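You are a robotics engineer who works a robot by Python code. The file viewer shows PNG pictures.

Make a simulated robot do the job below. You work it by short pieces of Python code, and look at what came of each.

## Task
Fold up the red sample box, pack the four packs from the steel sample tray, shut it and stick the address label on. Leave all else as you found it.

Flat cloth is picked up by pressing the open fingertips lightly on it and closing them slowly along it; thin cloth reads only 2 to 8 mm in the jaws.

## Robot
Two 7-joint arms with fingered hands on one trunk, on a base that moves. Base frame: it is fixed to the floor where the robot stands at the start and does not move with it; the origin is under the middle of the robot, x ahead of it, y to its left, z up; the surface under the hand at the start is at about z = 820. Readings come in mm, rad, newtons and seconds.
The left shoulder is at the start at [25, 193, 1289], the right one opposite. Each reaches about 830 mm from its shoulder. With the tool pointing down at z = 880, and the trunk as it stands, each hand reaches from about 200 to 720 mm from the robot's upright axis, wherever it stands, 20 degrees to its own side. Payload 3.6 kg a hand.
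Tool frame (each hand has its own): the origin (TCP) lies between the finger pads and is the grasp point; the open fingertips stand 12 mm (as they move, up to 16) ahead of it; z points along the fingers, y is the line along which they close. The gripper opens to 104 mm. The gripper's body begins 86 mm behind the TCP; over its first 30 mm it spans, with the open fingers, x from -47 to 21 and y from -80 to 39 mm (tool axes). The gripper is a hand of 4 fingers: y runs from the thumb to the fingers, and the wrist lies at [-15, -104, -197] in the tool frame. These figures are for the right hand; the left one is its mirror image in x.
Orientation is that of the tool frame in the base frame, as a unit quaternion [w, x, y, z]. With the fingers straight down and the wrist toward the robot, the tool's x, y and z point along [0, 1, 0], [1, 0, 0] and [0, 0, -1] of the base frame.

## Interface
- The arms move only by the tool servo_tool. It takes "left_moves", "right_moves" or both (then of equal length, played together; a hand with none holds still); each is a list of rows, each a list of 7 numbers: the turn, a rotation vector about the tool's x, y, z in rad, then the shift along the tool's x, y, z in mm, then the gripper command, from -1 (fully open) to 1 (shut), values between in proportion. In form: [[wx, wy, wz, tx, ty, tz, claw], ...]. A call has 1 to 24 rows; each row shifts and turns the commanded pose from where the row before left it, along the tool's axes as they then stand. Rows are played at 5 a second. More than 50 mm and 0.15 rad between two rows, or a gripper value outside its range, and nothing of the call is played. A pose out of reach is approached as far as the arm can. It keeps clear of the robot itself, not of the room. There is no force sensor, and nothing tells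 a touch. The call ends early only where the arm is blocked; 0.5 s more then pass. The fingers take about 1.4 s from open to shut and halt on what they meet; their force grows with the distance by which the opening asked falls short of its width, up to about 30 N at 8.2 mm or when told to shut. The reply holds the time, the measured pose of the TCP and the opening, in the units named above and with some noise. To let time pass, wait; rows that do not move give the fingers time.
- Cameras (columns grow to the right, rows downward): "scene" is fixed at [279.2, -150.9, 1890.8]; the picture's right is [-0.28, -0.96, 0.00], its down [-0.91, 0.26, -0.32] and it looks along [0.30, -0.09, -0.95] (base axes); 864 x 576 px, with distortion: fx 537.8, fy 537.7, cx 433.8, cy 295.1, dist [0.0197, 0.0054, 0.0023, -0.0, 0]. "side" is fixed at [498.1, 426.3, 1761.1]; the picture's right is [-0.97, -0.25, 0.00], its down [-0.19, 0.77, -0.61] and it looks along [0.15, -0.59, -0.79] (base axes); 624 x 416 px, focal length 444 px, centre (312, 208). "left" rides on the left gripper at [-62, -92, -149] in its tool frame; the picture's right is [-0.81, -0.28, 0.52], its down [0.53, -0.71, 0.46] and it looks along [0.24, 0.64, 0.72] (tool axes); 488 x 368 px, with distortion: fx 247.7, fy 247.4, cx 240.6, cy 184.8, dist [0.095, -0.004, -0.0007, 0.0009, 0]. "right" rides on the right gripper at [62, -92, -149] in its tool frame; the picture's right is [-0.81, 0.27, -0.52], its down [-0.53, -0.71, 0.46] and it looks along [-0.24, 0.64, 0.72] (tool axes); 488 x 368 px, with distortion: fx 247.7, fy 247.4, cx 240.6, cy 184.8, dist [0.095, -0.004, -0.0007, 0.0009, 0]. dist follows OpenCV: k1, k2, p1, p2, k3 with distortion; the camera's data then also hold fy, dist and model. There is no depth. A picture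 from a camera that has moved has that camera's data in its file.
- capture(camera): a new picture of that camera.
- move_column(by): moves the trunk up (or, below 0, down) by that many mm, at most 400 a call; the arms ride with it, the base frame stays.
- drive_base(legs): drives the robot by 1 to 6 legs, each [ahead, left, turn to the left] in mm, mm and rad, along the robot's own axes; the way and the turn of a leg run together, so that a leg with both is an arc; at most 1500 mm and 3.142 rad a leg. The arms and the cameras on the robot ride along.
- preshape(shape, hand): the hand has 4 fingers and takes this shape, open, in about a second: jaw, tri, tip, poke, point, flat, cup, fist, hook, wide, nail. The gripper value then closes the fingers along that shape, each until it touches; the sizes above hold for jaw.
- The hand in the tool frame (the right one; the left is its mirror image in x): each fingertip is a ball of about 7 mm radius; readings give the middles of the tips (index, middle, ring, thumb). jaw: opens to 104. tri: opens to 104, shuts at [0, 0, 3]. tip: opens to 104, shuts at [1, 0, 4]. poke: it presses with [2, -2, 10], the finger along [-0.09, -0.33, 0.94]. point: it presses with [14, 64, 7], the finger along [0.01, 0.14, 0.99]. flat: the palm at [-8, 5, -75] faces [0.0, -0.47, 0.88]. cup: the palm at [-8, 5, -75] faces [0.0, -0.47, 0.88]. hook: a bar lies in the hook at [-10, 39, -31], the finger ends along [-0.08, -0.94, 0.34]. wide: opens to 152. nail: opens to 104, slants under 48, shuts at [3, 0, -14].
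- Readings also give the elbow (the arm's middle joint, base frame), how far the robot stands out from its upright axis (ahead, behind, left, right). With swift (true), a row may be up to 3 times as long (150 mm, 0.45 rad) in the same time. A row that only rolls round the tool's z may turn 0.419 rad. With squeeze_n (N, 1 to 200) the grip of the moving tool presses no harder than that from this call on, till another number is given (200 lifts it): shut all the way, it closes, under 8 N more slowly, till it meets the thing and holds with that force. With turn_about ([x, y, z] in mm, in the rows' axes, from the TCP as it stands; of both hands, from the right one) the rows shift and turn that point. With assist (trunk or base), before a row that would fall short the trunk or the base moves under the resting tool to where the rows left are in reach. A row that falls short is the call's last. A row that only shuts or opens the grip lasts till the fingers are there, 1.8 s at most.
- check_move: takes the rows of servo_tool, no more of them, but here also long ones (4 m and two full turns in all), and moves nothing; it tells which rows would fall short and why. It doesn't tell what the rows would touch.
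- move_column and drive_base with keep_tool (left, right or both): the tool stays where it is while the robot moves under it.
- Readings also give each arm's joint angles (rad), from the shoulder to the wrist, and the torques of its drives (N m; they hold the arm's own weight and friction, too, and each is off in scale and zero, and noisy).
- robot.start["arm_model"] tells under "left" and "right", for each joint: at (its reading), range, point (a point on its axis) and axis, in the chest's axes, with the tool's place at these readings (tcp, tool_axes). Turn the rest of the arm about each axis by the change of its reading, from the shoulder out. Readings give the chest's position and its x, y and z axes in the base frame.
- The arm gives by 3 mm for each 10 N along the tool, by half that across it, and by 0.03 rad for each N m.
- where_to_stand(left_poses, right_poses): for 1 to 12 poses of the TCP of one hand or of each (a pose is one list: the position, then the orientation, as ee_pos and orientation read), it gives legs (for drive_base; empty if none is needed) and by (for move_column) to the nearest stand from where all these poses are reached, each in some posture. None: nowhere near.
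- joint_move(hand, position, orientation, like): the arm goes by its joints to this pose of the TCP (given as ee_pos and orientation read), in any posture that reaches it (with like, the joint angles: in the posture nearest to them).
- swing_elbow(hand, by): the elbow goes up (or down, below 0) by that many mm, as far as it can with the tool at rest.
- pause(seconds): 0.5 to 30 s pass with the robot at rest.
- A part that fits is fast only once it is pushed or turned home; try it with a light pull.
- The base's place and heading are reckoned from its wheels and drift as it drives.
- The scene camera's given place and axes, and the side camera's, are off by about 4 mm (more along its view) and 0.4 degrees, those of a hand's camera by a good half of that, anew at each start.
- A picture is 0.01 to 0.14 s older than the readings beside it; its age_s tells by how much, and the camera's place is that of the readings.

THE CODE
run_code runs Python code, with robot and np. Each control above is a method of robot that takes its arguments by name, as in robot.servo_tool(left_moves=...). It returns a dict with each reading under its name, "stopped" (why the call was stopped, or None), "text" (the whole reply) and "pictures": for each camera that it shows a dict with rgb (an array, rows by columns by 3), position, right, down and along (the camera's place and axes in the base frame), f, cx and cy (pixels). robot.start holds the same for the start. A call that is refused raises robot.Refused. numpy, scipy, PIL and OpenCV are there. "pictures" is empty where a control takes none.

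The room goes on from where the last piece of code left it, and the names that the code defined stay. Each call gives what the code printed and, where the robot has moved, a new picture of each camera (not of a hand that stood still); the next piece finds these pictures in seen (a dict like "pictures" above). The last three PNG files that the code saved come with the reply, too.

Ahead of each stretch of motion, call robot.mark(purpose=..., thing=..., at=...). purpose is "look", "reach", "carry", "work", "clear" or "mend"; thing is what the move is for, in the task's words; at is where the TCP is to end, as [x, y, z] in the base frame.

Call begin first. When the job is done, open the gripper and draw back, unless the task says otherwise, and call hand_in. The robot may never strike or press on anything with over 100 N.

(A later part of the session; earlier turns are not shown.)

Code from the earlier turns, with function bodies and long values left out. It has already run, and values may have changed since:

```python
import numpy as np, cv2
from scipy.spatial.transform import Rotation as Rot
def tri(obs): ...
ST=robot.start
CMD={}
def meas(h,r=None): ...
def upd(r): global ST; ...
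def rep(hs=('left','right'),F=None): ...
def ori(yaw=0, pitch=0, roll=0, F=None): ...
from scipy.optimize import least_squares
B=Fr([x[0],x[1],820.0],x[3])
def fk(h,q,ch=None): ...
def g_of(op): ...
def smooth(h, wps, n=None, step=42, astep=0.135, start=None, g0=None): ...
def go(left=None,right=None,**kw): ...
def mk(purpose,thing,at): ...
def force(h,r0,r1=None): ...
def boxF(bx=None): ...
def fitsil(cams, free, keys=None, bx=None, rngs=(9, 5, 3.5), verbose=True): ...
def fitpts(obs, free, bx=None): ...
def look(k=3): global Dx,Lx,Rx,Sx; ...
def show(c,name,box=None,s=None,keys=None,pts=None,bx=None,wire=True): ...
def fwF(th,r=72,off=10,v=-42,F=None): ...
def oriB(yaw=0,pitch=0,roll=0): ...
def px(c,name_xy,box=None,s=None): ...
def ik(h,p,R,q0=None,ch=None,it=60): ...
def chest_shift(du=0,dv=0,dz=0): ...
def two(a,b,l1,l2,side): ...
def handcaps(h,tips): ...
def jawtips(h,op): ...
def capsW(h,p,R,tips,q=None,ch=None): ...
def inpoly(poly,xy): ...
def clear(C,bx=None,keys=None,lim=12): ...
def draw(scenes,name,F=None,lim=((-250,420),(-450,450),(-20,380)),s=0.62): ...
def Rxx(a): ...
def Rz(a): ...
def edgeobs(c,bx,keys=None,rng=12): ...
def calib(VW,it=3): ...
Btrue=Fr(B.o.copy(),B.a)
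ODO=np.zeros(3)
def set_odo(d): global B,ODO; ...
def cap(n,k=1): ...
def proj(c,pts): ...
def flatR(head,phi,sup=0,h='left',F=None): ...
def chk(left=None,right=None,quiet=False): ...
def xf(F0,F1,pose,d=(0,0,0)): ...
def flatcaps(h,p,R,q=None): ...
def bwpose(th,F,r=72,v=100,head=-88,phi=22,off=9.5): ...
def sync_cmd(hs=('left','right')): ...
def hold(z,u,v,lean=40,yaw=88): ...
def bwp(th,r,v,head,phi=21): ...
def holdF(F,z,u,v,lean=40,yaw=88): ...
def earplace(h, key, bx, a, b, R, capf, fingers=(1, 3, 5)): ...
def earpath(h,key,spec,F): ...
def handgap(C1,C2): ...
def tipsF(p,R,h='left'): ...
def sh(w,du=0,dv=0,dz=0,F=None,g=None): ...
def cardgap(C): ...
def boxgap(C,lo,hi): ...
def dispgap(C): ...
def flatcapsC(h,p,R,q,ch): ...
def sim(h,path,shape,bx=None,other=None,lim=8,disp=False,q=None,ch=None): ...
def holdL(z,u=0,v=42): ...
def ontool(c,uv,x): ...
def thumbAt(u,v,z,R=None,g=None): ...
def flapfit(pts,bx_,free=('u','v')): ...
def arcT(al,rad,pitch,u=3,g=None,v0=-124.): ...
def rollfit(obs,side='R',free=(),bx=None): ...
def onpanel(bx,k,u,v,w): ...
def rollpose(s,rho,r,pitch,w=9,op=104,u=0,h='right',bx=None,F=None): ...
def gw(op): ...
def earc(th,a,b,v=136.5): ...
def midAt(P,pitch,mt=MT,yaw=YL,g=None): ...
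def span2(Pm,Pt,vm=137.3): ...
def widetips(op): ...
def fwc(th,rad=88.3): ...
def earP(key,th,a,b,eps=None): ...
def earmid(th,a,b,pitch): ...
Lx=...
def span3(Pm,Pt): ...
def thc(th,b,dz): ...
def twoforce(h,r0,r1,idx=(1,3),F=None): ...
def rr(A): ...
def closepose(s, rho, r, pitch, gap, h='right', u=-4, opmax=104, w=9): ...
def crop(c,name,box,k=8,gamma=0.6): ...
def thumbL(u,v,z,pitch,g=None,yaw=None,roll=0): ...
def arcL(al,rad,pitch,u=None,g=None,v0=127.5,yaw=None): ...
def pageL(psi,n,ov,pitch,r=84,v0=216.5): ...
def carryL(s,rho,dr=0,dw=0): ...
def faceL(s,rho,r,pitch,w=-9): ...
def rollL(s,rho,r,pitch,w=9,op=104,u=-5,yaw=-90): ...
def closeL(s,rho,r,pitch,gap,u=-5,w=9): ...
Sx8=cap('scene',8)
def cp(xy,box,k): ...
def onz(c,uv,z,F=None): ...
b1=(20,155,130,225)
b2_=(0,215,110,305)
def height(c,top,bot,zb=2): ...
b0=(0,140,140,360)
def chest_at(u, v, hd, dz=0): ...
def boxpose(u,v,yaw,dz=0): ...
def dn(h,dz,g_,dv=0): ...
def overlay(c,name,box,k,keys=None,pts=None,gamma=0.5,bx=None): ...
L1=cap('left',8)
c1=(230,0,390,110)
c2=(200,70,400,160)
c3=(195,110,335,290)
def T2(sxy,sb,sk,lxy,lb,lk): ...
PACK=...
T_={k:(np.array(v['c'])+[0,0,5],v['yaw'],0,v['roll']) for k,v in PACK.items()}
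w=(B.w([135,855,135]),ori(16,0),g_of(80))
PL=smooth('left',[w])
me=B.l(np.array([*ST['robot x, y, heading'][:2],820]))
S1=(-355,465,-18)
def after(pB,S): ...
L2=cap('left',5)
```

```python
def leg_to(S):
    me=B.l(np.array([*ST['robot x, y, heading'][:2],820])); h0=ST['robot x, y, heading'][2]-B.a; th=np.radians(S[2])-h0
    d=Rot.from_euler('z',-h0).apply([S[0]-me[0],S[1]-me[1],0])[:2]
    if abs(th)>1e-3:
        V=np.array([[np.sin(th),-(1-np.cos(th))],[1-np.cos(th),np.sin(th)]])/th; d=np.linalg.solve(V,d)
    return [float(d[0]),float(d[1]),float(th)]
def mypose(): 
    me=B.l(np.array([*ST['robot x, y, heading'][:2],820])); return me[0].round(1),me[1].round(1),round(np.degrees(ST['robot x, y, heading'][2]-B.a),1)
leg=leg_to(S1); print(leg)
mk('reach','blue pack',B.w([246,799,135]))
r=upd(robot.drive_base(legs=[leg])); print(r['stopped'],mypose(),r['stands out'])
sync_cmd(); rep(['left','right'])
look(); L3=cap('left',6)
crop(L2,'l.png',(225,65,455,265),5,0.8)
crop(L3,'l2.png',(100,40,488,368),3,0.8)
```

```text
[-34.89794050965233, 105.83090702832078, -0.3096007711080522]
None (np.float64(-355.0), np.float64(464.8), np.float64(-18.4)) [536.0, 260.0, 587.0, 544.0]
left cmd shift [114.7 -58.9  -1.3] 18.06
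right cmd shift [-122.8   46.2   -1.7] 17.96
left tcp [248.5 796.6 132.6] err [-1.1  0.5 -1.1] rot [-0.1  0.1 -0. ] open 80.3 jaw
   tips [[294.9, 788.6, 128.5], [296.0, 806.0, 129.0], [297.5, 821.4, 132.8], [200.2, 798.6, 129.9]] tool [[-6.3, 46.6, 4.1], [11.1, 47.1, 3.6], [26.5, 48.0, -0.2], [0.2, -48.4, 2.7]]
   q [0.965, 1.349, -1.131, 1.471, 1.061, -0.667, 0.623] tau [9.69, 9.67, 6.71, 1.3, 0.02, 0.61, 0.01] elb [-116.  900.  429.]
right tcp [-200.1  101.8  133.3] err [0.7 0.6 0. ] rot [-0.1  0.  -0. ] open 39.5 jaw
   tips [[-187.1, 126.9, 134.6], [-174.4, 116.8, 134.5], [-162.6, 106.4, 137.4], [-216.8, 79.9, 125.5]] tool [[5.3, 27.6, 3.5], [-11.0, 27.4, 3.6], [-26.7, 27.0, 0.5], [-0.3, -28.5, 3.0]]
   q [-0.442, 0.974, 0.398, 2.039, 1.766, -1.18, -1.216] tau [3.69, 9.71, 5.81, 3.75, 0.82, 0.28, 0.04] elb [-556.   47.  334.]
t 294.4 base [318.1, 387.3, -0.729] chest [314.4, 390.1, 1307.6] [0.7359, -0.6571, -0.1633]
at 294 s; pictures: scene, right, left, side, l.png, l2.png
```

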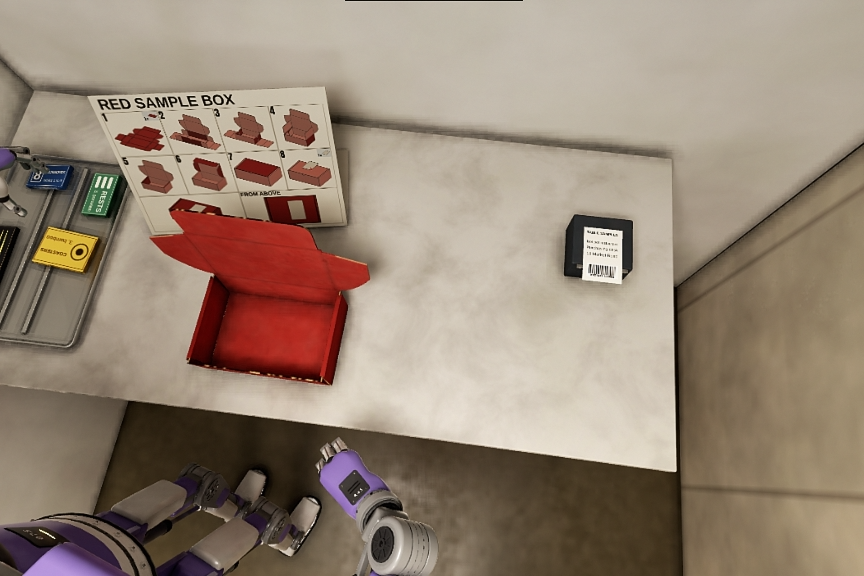

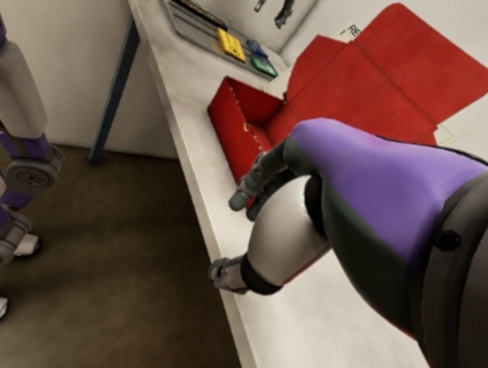

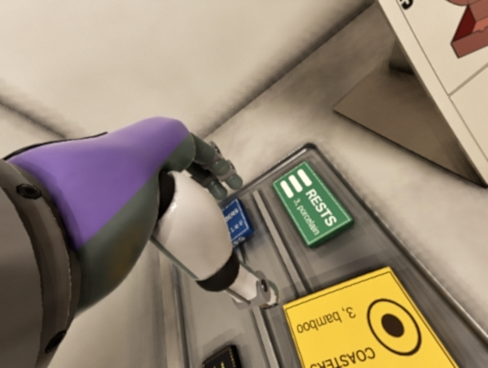

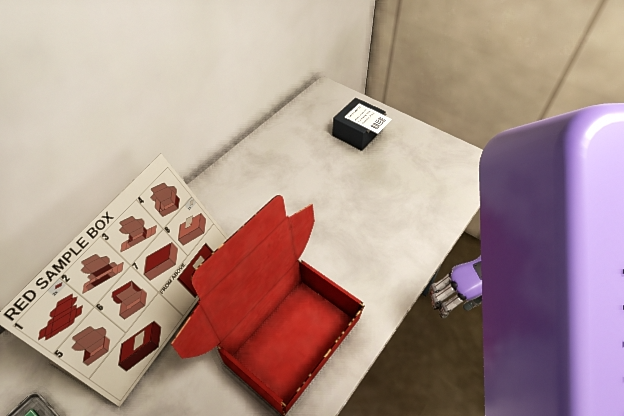

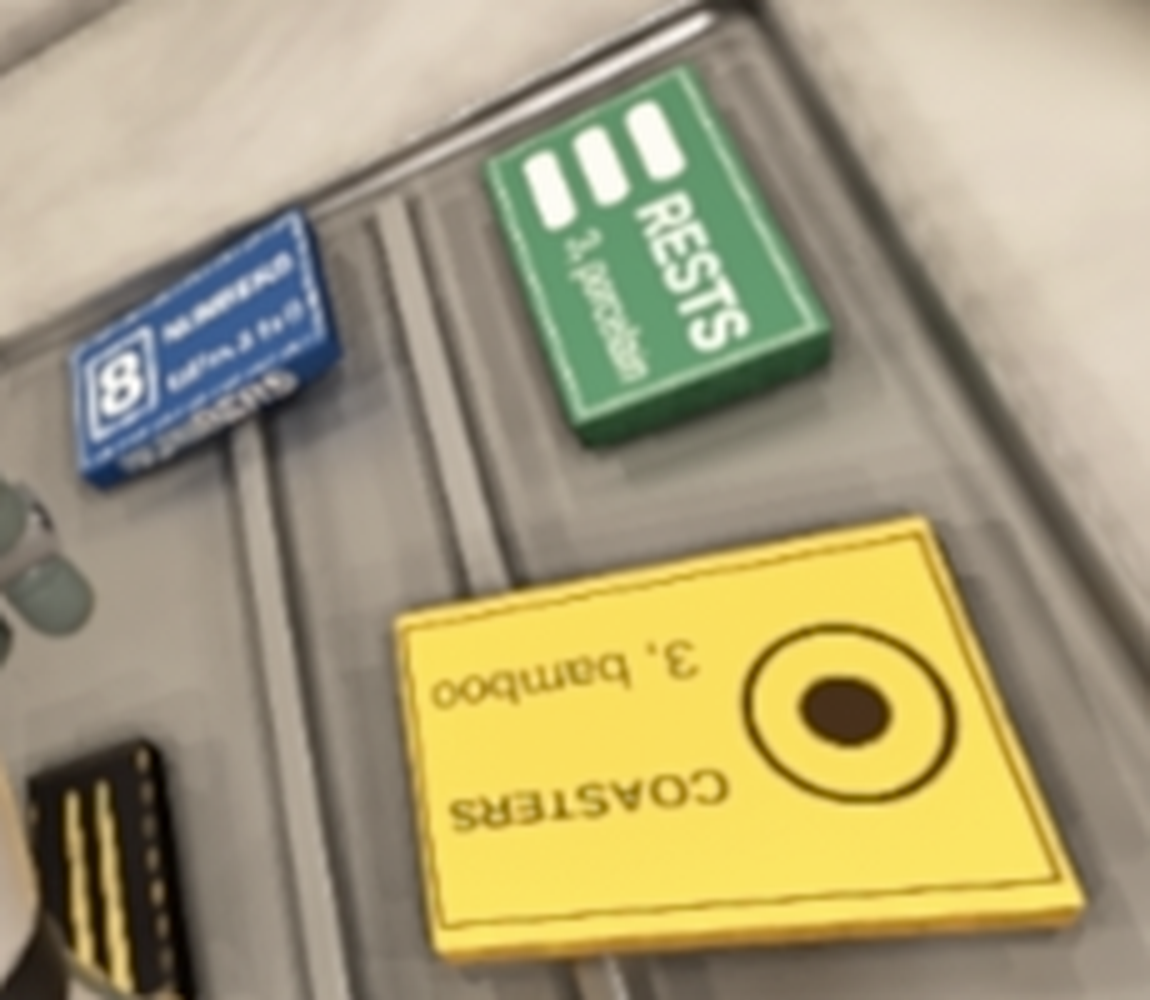

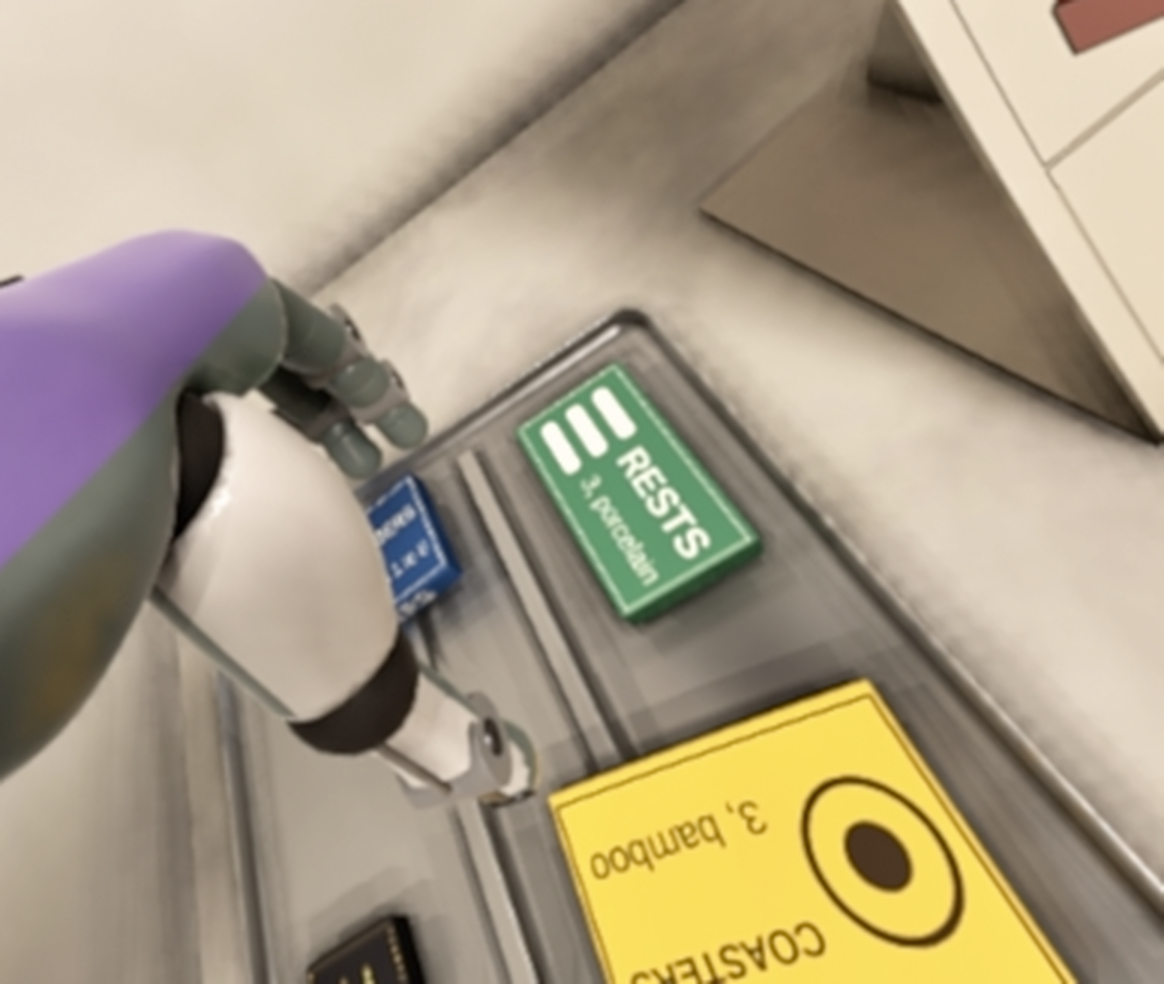

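```python
d2=(225,65,455,265); d3=(100,40,488,368)
# corner order: farL, farR, nearR, nearL ; (su,sv,top)
CO=[(1,1),(1,-1),(-1,-1),(-1,1)]
O={k:[] for k in PACK}
def add(k,c,xs,bb_,kk,top=1):
    for (su,sv),xy in zip(CO,xs):
        if xy: O[k].append((c,su,sv,top,cp(xy,bb_,kk)))
add('green','S',[(752,178),(997,203),(858,612),(610,580)],b1,10); add('green','S',[None,None,(893,632),None],b1,10,0)
add('blue','S',[(143,90),(508,100),(420,320),(52,300)],b1,10); add('blue','S',[None,(543,135),(460,352),None],b1,10,0)
add('yellow','S',[(480,112),(988,218),(832,575),(315,458)],b2_,10)
add('black','S',[None,(165,117),None,None],b2_,10); add('black','S',[None,(203,148),None,None],b2_,10,0)
add('green','1',[(652,203),(908,68),(975,372),(680,497)],c1,7); add('green','1',[None,None,(982,418),(697,535)],c1,7,0)
add('blue','1',[(135,458),(425,265),(425,412),(125,598)],c1,7); add('blue','1',[None,None,(440,452),(148,625)],c1,7,0)
add('yellow','1',[(550,178),(1048,58),(1065,352),(522,432)],c2,6); add('yellow','1',[None,None,(1062,398),(545,472)],c2,6,0)
add('black','1',[(225,125),(338,80),(305,815),None],c3,6); add('black','1',[None,(355,108),(325,825),None],c3,6,0)
add('green','2',[(484,162),(686,63),(828,328),(575,428)],d2,5); add('green','2',[None,None,(830,362),(592,448)],d2,5,0)
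add('blue','2',[(70,350),(300,205),(333,338),(80,472)],d2,5); add('blue','2',[None,None,(342,358),(100,490)],d2,5,0)
add('yellow','2',[(393,617),(922,514),(1085,905),(435,957)],d2,5)
add('black','2',[(28,775),(147,737),None,None],d2,5)
add('green','3',[(517,430),(617,363),(762,541),(625,617)],d3,3)
add('blue','3',[None,(411,474),(455,568),None],d3,3)
add('yellow','3',[(548,795),(867,679),None,None],d3,3)
add('black','3',[None,(394,914),None,None],d3,3)
ks=list(PACK)
x0=np.concatenate([[*PACK[k]['c'],(PACK[k]['yaw']-(90 if k=='black' else 0)),PACK[k]['roll'],*( (PACK[k]['L'],PACK[k]['w']) if k=='black' else (PACK[k]['w'],PACK[k]['L'])),12] for k in ks]+[np.zeros(3),np.zeros(3),np.zeros(3)])
def pc(x,i,su,sv,top):
    c=x[8*i:8*i+8]; R_=Rot.from_euler('ZX',[c[3],c[4]],degrees=True).as_matrix(); return c[:3]+R_@[su*c[5]/2,sv*c[6]/2,(top-0.5)*c[7]]
def rs(x):
    out=[]
    for i,k in enumerate(ks):
        for c,su,sv,top,uv in O[k]:
            p=pc(x,i,su,sv,top)
            if c=='3': p=Rot.from_euler('z',x[34],degrees=True).apply(p-[250,800,0])+[250+x[32],800+x[33],0]
            if c=='S': p=p+x[35:38]
            if c=='2': p=p+x[38:41]
            out.append(proj({'S':Sx8,'1':L1,'2':L2,'3':L3}[c],B.w(p))[0]-uv)
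    return np.concatenate(out+[x[35:38]/8,x[38:41]/2,[x[8*ks.index('black')+4]/0.3,x[8*ks.index('green')+4]/0.3]])
so=least_squares(rs,x0,loss='soft_l1'); x=so.x
print(np.abs(so.fun).mean().round(2),'drive shift',x[32:35].round(2),'scene',x[35:38].round(1),'L2',x[38:41].round(1))
for i,k in enumerate(ks):
    c=x[8*i:8*i+8]; p=Rot.from_euler('z',x[34],degrees=True).apply(c[:3]-[250,800,0])+[250+x[32],800+x[33],0]
    print(k,c.round(1),'now',p.round(1)); PACK[k].update(c=p,yaw=c[3]+x[34]+(90 if k=='black' else 0),roll=c[4],w=c[6] if k=='black' else c[5],L=c[5] if k=='black' else c[6],t=c[7])
DRV=x[32:35].copy()
```

```text
0.33 drive shift [ 1.09 -5.79 -0.23] scene [-3.6 -2.4  1.9] L2 [-1.5 -1.7 -0.2]
black [107.9 922.1   9.5   2.4   0.  209.2  38.2  10.4] now [109.5 916.9   9.5]
blue [338.5 877.9  17.8   0.8  -6.4  55.3  88.9  10.9] now [339.9 871.7  17.8]
yellow [174.6 783.7  15.6  -4.3   6.2  80.2 104.8  13. ] now [175.6 778.2  15.6]
green [311.2 755.5  12.3   1.    0.1 100.7  53.4  11.6] now [312.1 749.4  12.3]
at 294 s; pictures: none, as the robot has not moved
```

```python
def shiftB(du,dv,dyaw,about):
    Rz=Rot.from_euler('z',dyaw,degrees=True); c=np.array([*about,0.])
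    o_new=B.w(Rz.apply(-c)+c+[du,dv,0]); a_new=B.a+np.radians(dyaw)
    th=Btrue.a-a_new; d=Rot.from_euler('z',th).apply(Btrue.o-o_new); set_odo([d[0],d[1],th])
shiftB(DRV[0],DRV[1],DRV[2],(250,800)); print(ODO)
for i,k in enumerate(ks): PACK[k].update(c=x[8*i:8*i+3].copy(),yaw=x[8*i+3]+(90 if k=='black' else 0))
Fb=boxF()
def grasp(k,dz=0,op=None,dx=-3,dy=0,zoff=2.5):
    P=PACK[k]; R=ori(P['yaw'],0,P['roll']); p=B.w(P['c'])+R@[dx,dy,-(zoff+3.5)]+[0,0,dz]
    return (p,R,g_of(op if op is not None else P['w']+10))
a=grasp('blue',112,66,dy=-1.5)
PL=smooth('left',[a]); ok=chk(left=PL); print(ik('left',a[0],a[1]))
mk('reach','blue pack',grasp('blue')[0])
if ok:
    r=go(left=PL)
    r=upd(robot.move_column(by=-88,keep_tool='right')); print(r['stopped'],r['trunk travel left (down, up)'],r['stands out'])
    sync_cmd(); rep(['left','right'])
    look()
    def packwire(k):
        P=PACK[k]; R=ori(P['yaw'],0,P['roll']); return np.array([B.w(P['c'])+R@[sx*P['L']/2,sy*P['w']/2,-sz*P['t']/2] for sx in (-1,1) for sy in (-1,1) for sz in (1,-1)])
    show(Lx,'l.png',(150,120,420,368),pts=np.vstack([packwire('blue'),packwire('green')]),wire=False)
```

```text
[8.248 7.37  0.001]
every row is in reach
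(array([ 1.161,  0.939, -0.827,  0.47 ,  1.507, -0.802, -0.342]), np.float64(0.03812613094128689))
None [-438.0, 98.0] [593.0, 260.0, 665.0, 546.0]
left cmd shift [ -0.3  -0.  -87.6] 0.01
right cmd shift [0. 0. 0.] 0.0
left tcp [337.6 875.8  49.8] err [0.9 0.3 1.3] rot [-0.1  0.1 -0.2] open 67.1 jaw
   tips [[377.4, 869.4, 46.1], [377.2, 886.1, 44.7], [378.6, 904.2, 47.2], [296.9, 875.2, 46.9]] tool [[-6.3, 39.7, 4.4], [10.4, 39.7, 3.9], [28.1, 41.3, -0.7], [0.2, -40.7, 2.9]]
   q [0.967, 1.058, -0.272, 0.92, 1.229, -0.92, -0.136] tau [10.98, 12.72, 4.88, 4.71, 0.25, 0.72, 0.06] elb [-51. 852. 263.]
right tcp [-200.1  105.9  134.9] err [-1.   0.7  1.6] rot [-0.1 -0.1 -0. ] open 39.5 jaw
   tips [[-187.2, 131.1, 136.2], [-174.5, 121.0, 136.1], [-162.6, 110.6, 139.1], [-216.7, 83.9, 127.0]] tool [[5.3, 27.6, 3.5], [-11.0, 27.4, 3.6], [-26.7, 27.0, 0.5], [-0.3, -28.5, 3.0]]
   q [-0.473, 0.934, 0.902, 2.3, 1.927, -1.321, -1.066] tau [1.82, 7.2, 5.02, 2.31, 0.66, 0.4, -0.04] elb [-551.   51.  267.]
t 297.8 base [318.2, 387.4, -0.729] chest [352.4, 356.8, 1218.0] [0.6784, -0.606, -0.4154]
at 298 s; pictures: scene, left, side, l.png
```

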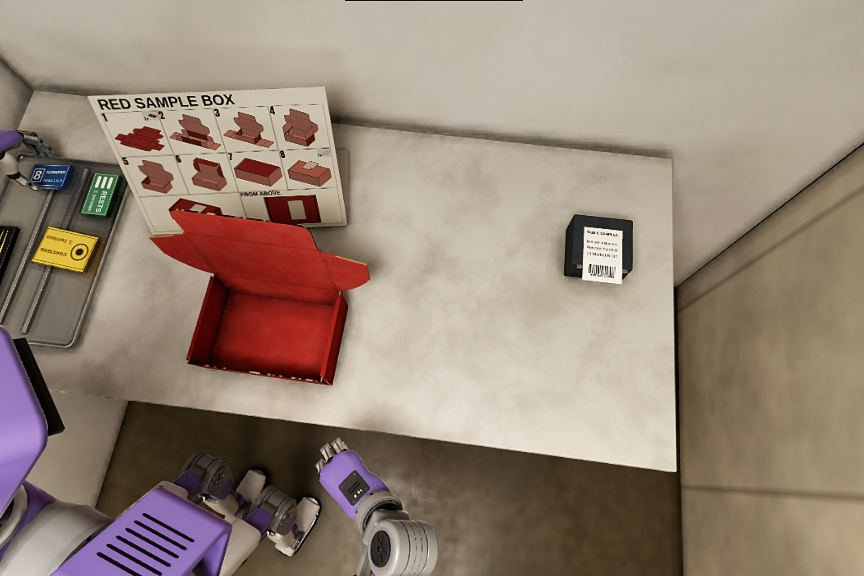

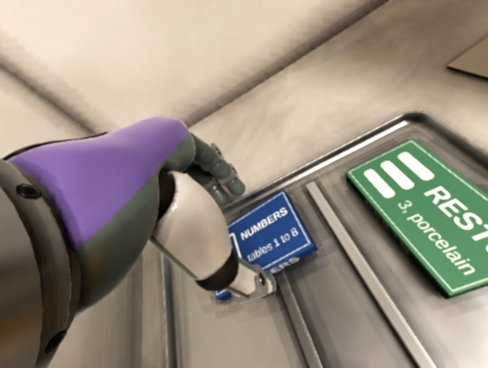

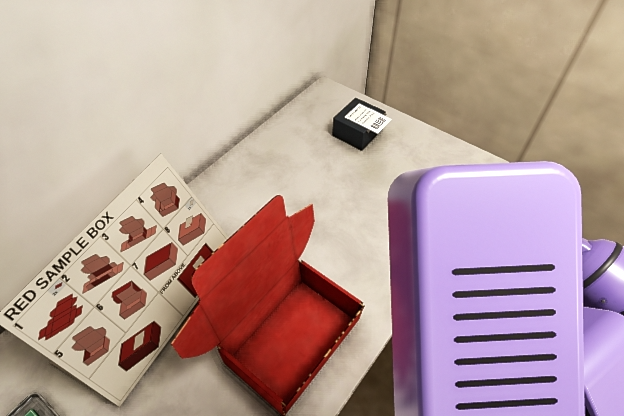

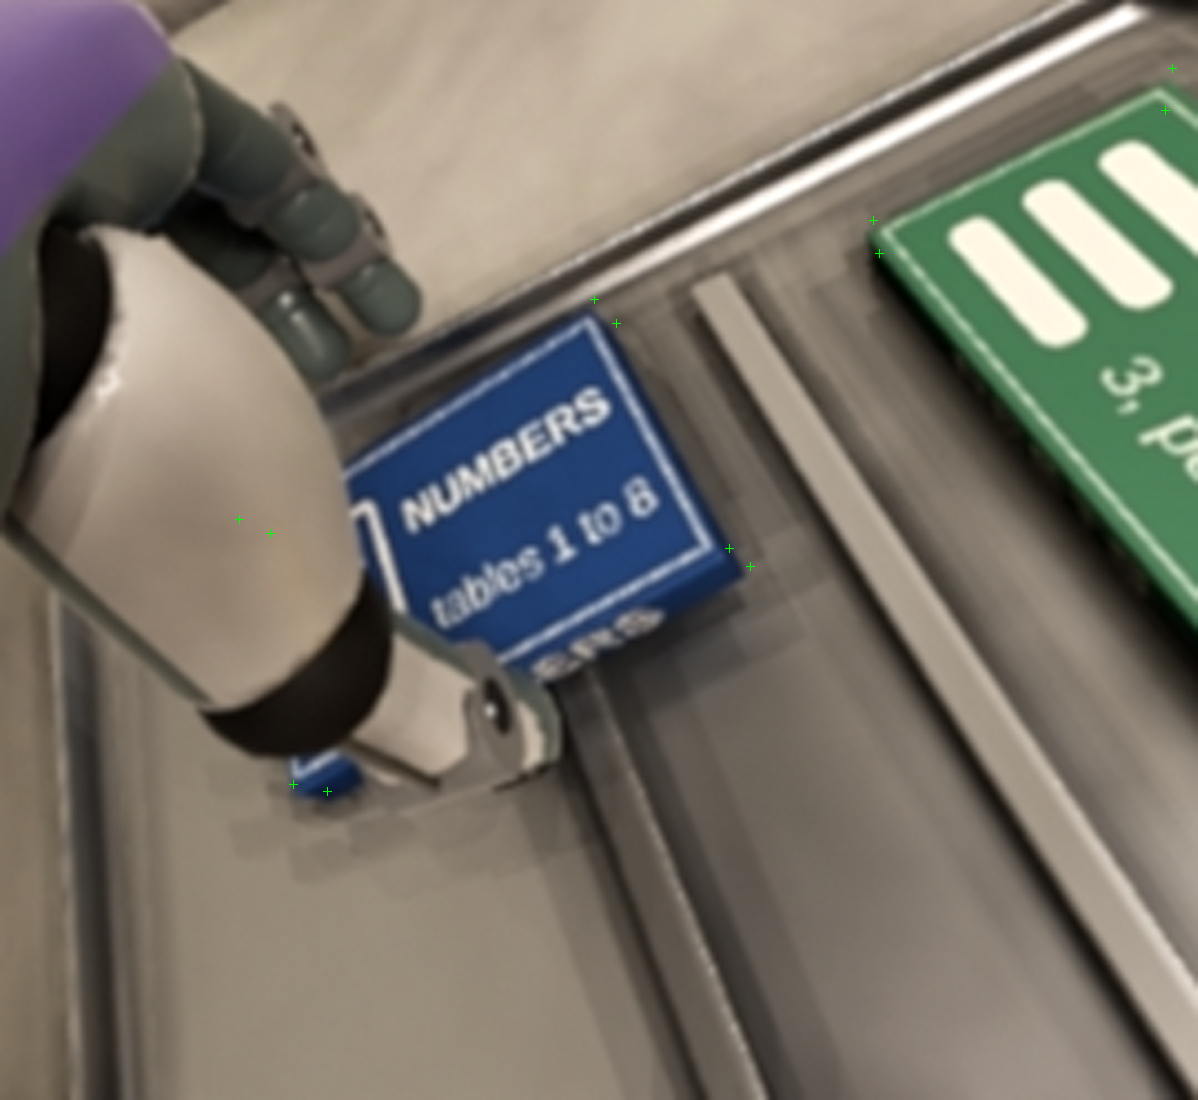

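```python
L4=Lx; d4=(150,120,420,368)
for n,a3,a4 in (('blue farR',(411,474),(591,310)),('blue nearR',(455,568),(724,551)),('green farL',(517,430),(868,233)),('green farR',(617,363),(1165,82)),('rib end',(468,453),(712,283))):
    p,e=tri([(L3,*cp(a3,d3,3)),(L4,*px(L4,a4,d4))]); print(n,B.l(p).round(1),np.round(e,1).tolist())
print(B.l(packwire('blue')).round(1)[[4,0]],B.l(packwire('green')).round(1)[[6,2]])
for z in (10,14,18): print(z,onz(L4,px(L4,(800,150),d4),z).round(1),onz(L3,cp((540,362),d3,3),z).round(1),onz(L2,cp((500,100),d2,5),z).round(1))
```

```text
blue farR [367.4 836.1  25.8] [[0.1, 0.6], [-0.1, -0.9]]
blue nearR [314.6 835.   20.9] [[-0.0, 0.3], [0.0, -0.5]]
green farL [362.4 783.8  14.6] [[0.2, 0.8], [-0.2, -1.3]]
green farR [362.3 730.5  15.7] [[0.2, 0.5], [-0.2, -0.8]]
rib end [374.6 812.    5.2] [[0.2, 0.9], [-0.2, -1.5]]
[[310.3 922.2  18.2]
 [311.5 833.9  28.2]] [[361.  783.   18.1]
 [362.  729.6  18. ]]
10 [389.7 783.7  10. ] [394.5 758.5  10. ] [389.7 778.6  10. ]
14 [386.6 784.6  14. ] [390.9 758.2  14. ] [384.9 778.6  14. ]
18 [383.6 785.6  18. ] [387.4 758.   18. ] [380.  778.5  18. ]
at 298 s; pictures: none, as the robot has not moved
```

```python
PACK['blue']['c']+=[0.5,0.5,-2.7]; PACK['green']['c']+=[0.3,0.6,-2.6]; PACK['yellow']['c'][2]-=1.0
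r_free=dict(ST)
a=grasp('blue',0,66,dy=-1,zoff=2)
PL=smooth('left',[a],n=4); chk(left=PL)
mk('reach','blue pack',a[0])
r=go(left=PL)
rep(['left']); print(force('left',r_free))
b=grasp('blue',0,0,dy=0,zoff=2)
r=go(left=[(b[0],b[1],1)]*4,squeeze_n=14)
rep(['left']); print(force('left',r_free))
look(); show(Lx,'l.png',(150,120,420,368),wire=False)
```

```text
every row is in reach
left tcp [337.5 876.8  21. ] err [-0.6  0.8  0.1] rot [-0.2  0.1 -0.1] open 64.3 jaw
   tips [[377.2, 870.5, 17.3], [377.0, 887.2, 15.8], [378.4, 905.3, 18.3], [296.4, 874.8, 19.6]] tool [[-6.3, 39.7, 4.4], [10.4, 39.7, 3.9], [28.1, 41.3, -0.7], [-1.3, -41.1, 1.7]]
   q [0.983, 1.005, -0.276, 0.826, 1.232, -0.876, -0.213] tau [10.11, 11.67, 3.61, 4.39, 0.08, 0.52, 0.01] elb [-45. 840. 254.]
t 299.8 base [318.1, 387.4, -0.729] chest [352.2, 356.8, 1218.0] [0.6785, -0.606, -0.4153]
[-0.4  0.   2.9]
left tcp [338.7 877.   21.9] err [-0.4  1.   1. ] rot [ 0.   0.3 -0.1] open 49.3 jaw
   tips [[368.9, 871.7, 18.4], [369.4, 887.8, 16.6], [368.1, 905.2, 18.6], [303.3, 875.2, 19.0]] tool [[-5.3, 30.2, 4.0], [10.9, 30.9, 4.0], [28.0, 29.8, 0.0], [-1.0, -35.4, 3.2]]
   q [0.99, 1.004, -0.278, 0.819, 1.23, -0.88, -0.218] tau [10.25, 10.72, 3.51, 3.87, 0.3, 0.19, -0.03] elb [-44. 840. 256.]
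t 301.5 base [318.1, 387.4, -0.729] chest [352.1, 356.9, 1218.0] [0.6785, -0.606, -0.4152]
[0.8 1.3 3. ]
at 302 s; pictures: scene, left, side, l.png
```

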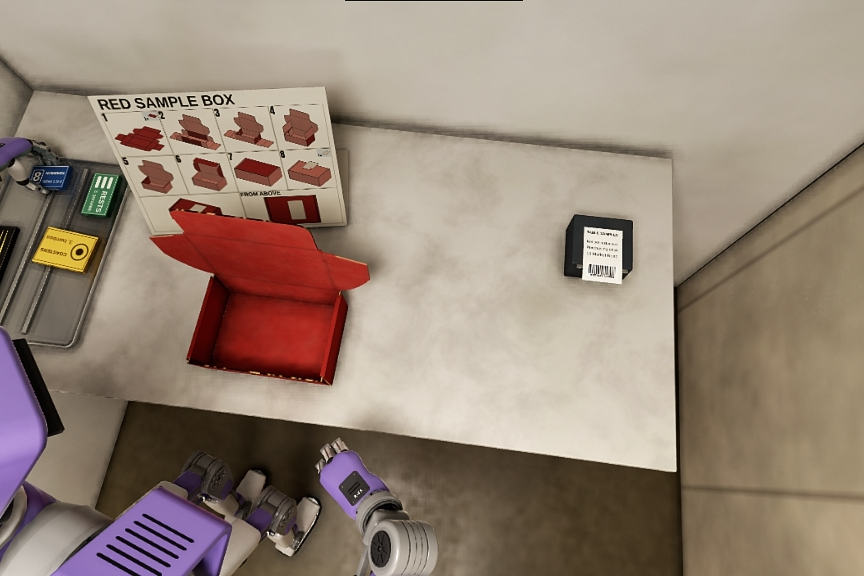

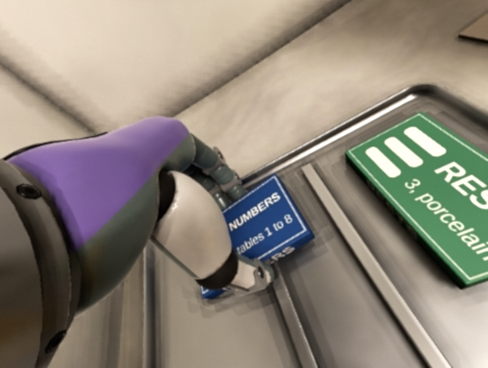

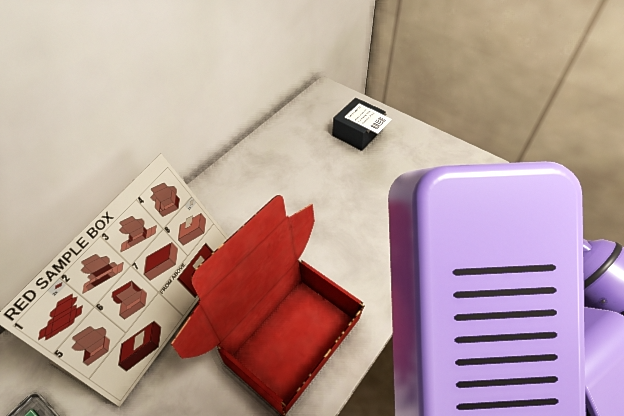

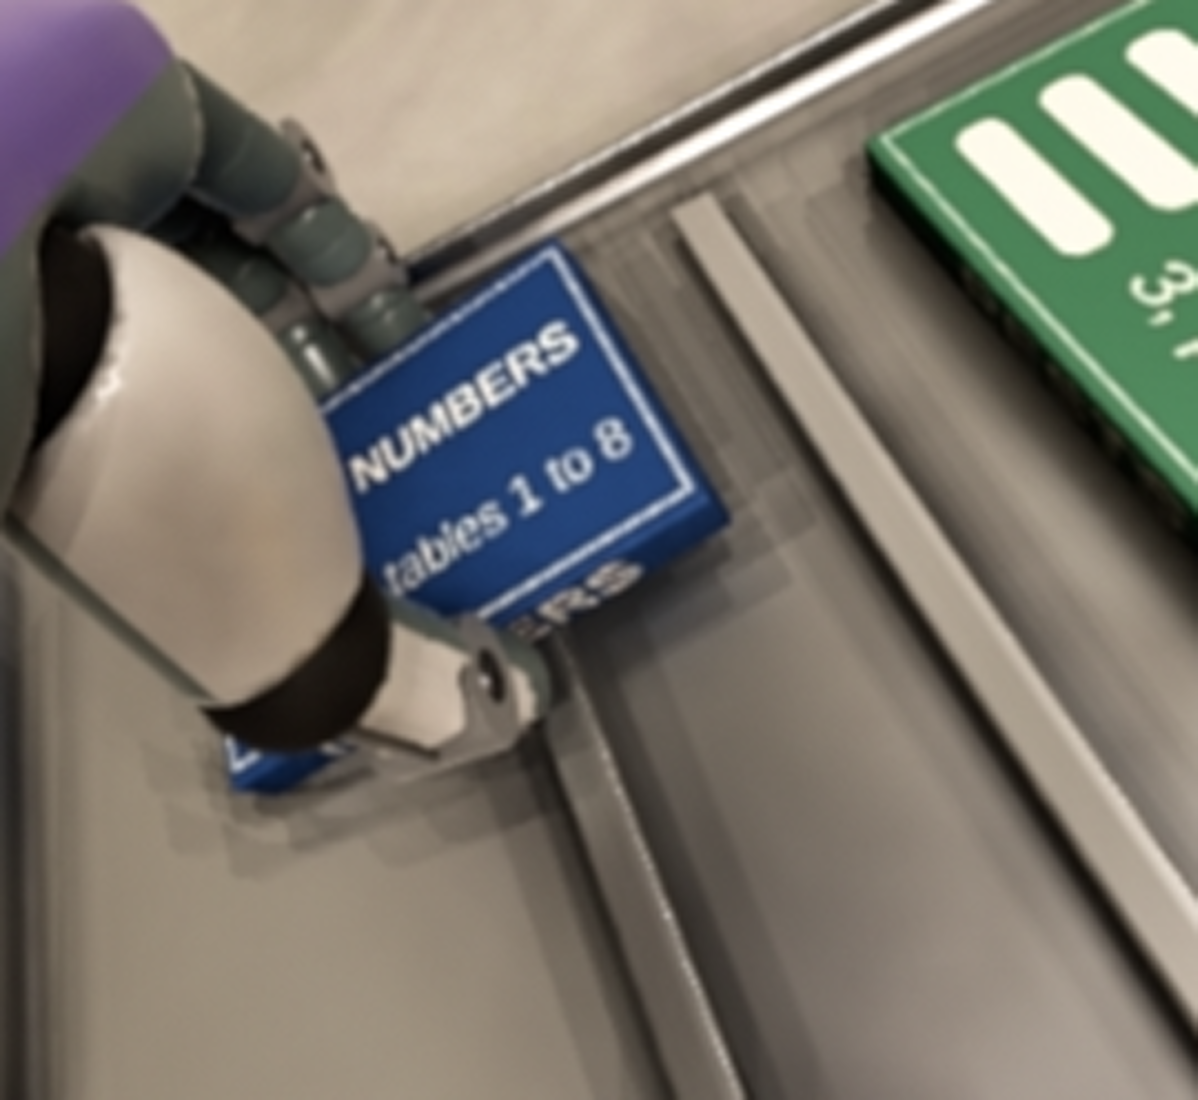

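```python
Lg=Lx
p,R=CMD['left']
PL=smooth('left',[(p+B.R@[-2,0,16],R,1),(B.w([270,845,45]),ori(-3,0,-3),1)],n=5)
mk('carry','blue pack',Fb.w([-27,-3,14]))
r=go(left=PL)
r=upd(robot.move_column(by=88,keep_tool='right')); print(r['stopped'],r['trunk travel left (down, up)'],r['stands out'])
sync_cmd(); rep(['left'])
look(); show(Lx,'l.png',(150,120,420,368),wire=False)
```

```text
None [-526.0, 10.0] [535.0, 260.0, 610.0, 545.0]
left cmd shift [ 0.1 -0.2 88. ] 0.02
right cmd shift [0. 0. 0.] 0.0
left tcp [268.6 843.7 131. ] err [-1.5 -1.2 -2. ] rot [0.2 0.  0.2] open 48.4 jaw
   tips [[298.5, 836.7, 127.3], [300.0, 852.8, 126.5], [299.7, 870.2, 129.6], [234.1, 845.3, 127.8]] tool [[-5.3, 30.2, 4.0], [10.9, 30.9, 4.0], [28.0, 29.8, 0.0], [0.1, -34.5, 3.2]]
   q [0.497, 1.051, -0.176, 1.208, 1.068, -0.925, 0.047] tau [10.49, 13.58, 6.41, 4.89, 0.11, 0.66, 0.13] elb [-122.  876.  343.]
t 305.2 base [318.1, 387.4, -0.729] chest [313.8, 390.8, 1307.3] [0.7355, -0.657, -0.1653]
at 305 s; pictures: scene, left, side, l.png
```

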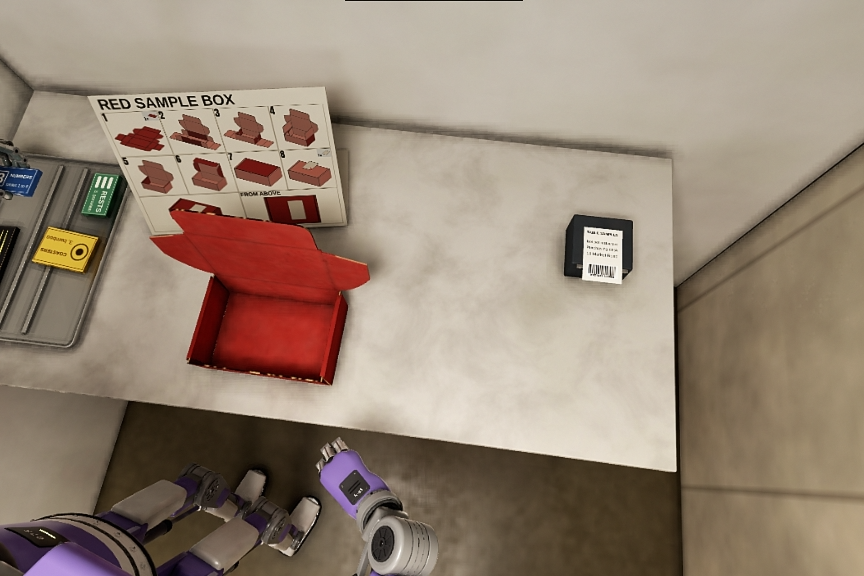

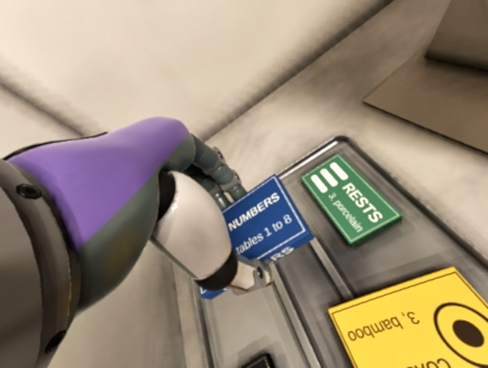

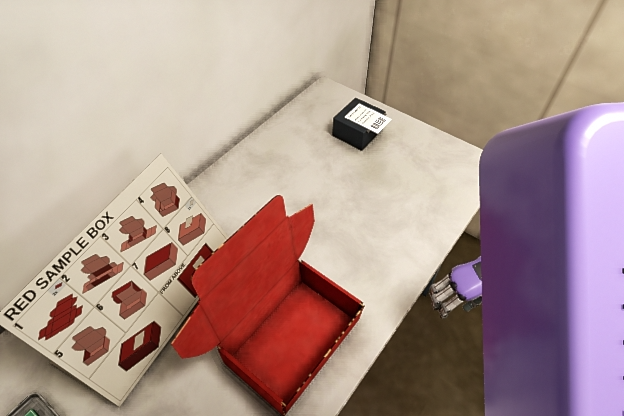

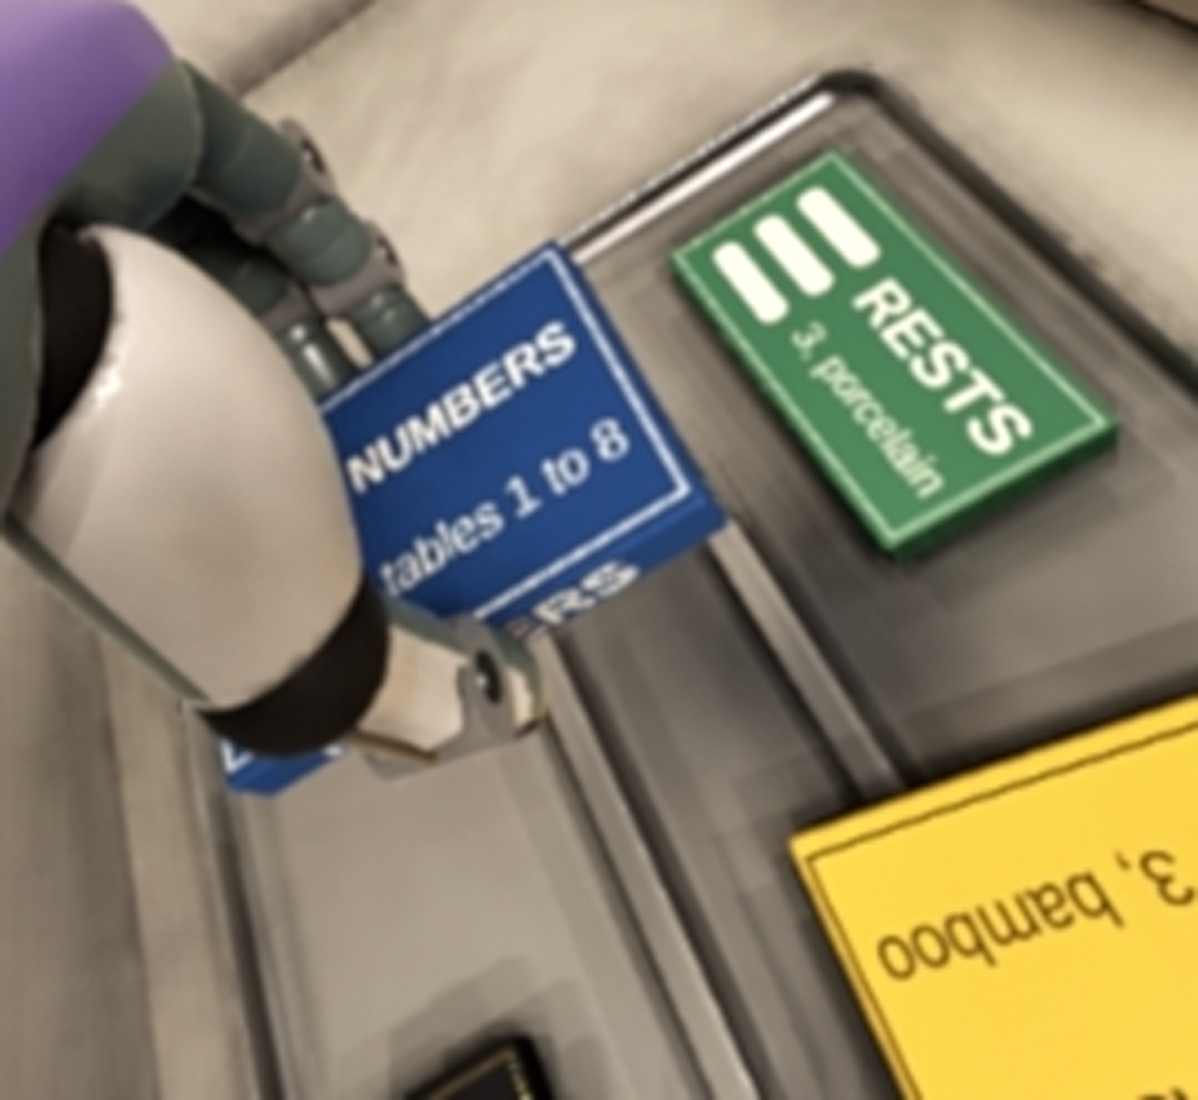

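```python
def elbowmax(h,p,R):
    pts=fk(h,ST[h+'_joint angles'])[2]; s=pts[1]; l1=np.linalg.norm(pts[3]-s); l2=np.linalg.norm(pts[5]-pts[3])
    w=p+R@([15,-104,-197] if h=='left' else [-15,-104,-197]); d=np.linalg.norm(w-s); a=(d*d+l1*l1-l2*l2)/(2*d); rr_=np.sqrt(max(l1*l1-a*a,0)); n=(w-s)/d
    return round(d),round(B.l(s+a*n)[1]+rr_*np.sqrt(1-(n@B.R)[1]**2))
def transit(end,yaw_end=0,g_=1):
    return [(B.w([125,690,112]),ori(-14,0),g_),(B.w([38,540,120]),ori(-14,0),g_),(B.w([20,410,122]),ori(-6,0),g_),(end,ori(yaw_end,0,0,Fb),g_)]
end=Fb.w([-24,-3,112])
PL=smooth('left',transit(end)); print(len(PL)); chk(left=PL)
C=sim('left',PL,lambda g:jawtips('left',52),lim=15)
print([cardgap(c)[0] for c in C]); print([elbowmax('left',a[0],a[1]) for a in PL])
```

```text
16
every row is in reach
0 [[235.0, 534.0, 124.0], [168.0, 527.0, 126.0]] ik 0 q4 1.35 {}  
1 [[205.0, 504.0, 118.0], [138.0, 499.0, 120.0]] ik 0 q4 1.54 {}  
2 [[177.0, 472.0, 113.0], [109.0, 470.0, 115.0]] ik 0 q4 1.71 {}  
3 [[150.0, 440.0, 110.0], [82.0, 440.0, 112.0]] ik 0 q4 1.85 {}  
4 [[125.0, 406.0, 108.0], [57.0, 410.0, 110.0]] ik 0 q4 1.98 {}  
5 [[100.0, 373.0, 108.0], [33.0, 378.0, 110.0]] ik 0 q4 2.1 {}  
6 [[77.0, 338.0, 110.0], [9.0, 343.0, 111.0]] ik 0 q4 2.2 {}  
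7 [[55.0, 301.0, 113.0], [-13.0, 306.0, 114.0]] ik 0 q4 2.29 {}  
8 [[36.0, 264.0, 115.0], [-31.0, 269.0, 116.0]] ik 0 q4 2.34 {}  
9 [[23.0, 227.0, 116.0], [-44.0, 231.0, 118.0]] ik 0 q4 2.35 {}  
10 [[16.0, 188.0, 117.0], [-52.0, 189.0, 119.0]] ik 0 q4 2.32 {}  
11 [[12.0, 147.0, 118.0], [-56.0, 145.0, 119.0]] ik 0 q4 2.25 {}  
12 [[9.0, 106.0, 118.0], [-59.0, 101.0, 119.0]] ik 0 q4 2.15 {}  
13 [[8.0, 66.0, 116.0], [-60.0, 59.0, 117.0]] ik 0 q4 2.03 {}  
14 [[8.0, 26.0, 111.0], [-59.0, 16.0, 112.0]] ik 0 q4 1.87 {}  
15 [[9.0, 8.0, 108.0], [-58.0, -3.0, 110.0]] ik 0 q4 1.8 {}  
[170, 147, 128, 117, 116, 125, 141, 160, 182, 200, 214, 225, 235, 242, 246, 248]
[(506, 908), (472, 918), (439, 924), (408, 927), (379, 927), (351, 924), (325, 917), (303, 904), (289, 884), (286, 854), (294, 812), (312, 764), (337, 715), (368, 669), (403, 624), (420, 605)]
at 305 s; pictures: scene, side
```

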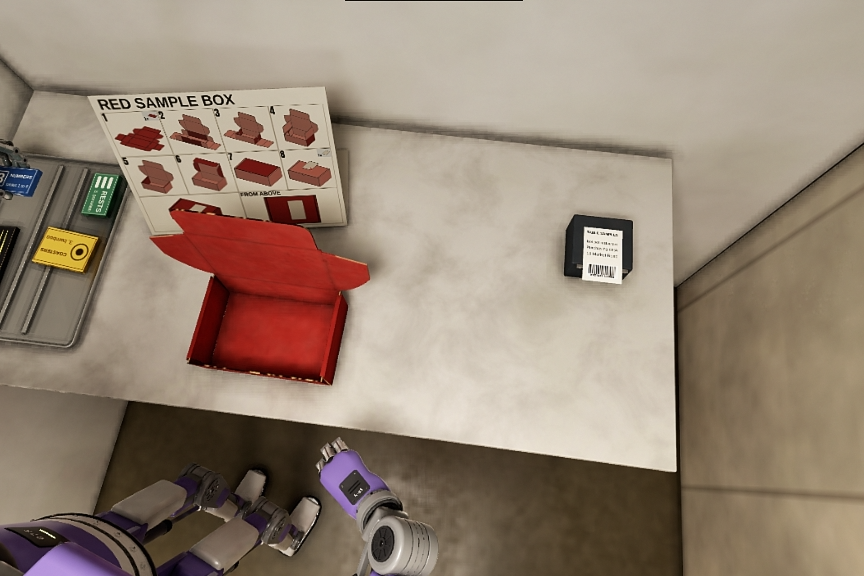

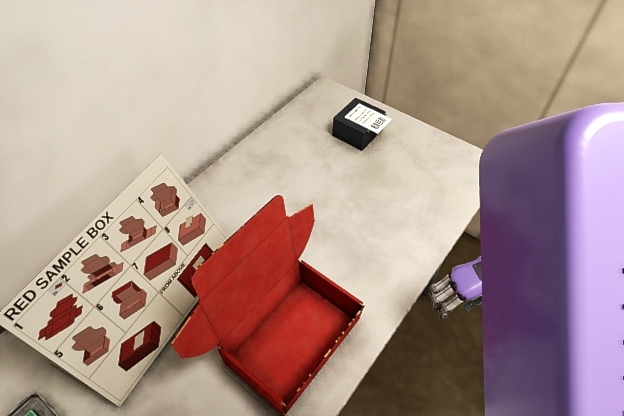

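```python
mk('carry','blue pack',Fb.w([-27,-3,16]))
r=go(left=PL)
rep(['left'],Fb); print(ST['stands out'])
look()
overlay(Lx,'l.png',(0,0,488,368),2.4,gamma=0.7)
overlay(Sx,'s.png',(150,190,390,420),4.5,gamma=0.7)
```

```text
left tcp [-25.1  -3.9 111.3] err [-1.1 -0.9 -0.7] rot [-0.1  0.2 -0.3] open 48.3 jaw
   tips [[5.6, -9.2, 107.0], [5.8, 6.9, 107.2], [6.6, 23.6, 111.0], [-59.7, -3.6, 108.2]] tool [[-5.2, 30.8, 4.2], [10.9, 30.9, 4.0], [27.6, 31.6, 0.1], [0.1, -34.5, 3.2]]
   q [0.531, -0.035, -0.862, 1.798, -0.337, -1.784, 1.051] tau [11.67, -5.49, 1.85, 6.76, -0.41, 0.41, 0.07] elb [-216.  267.  204.]
t 309.4 base [318.1, 387.4, -0.729] chest [313.3, 391.3, 1307.8] [0.7359, -0.6574, -0.1624]
[465.0, 260.0, 260.0, 545.0]
at 309 s; pictures: scene, left, side, l.png, s.png
```

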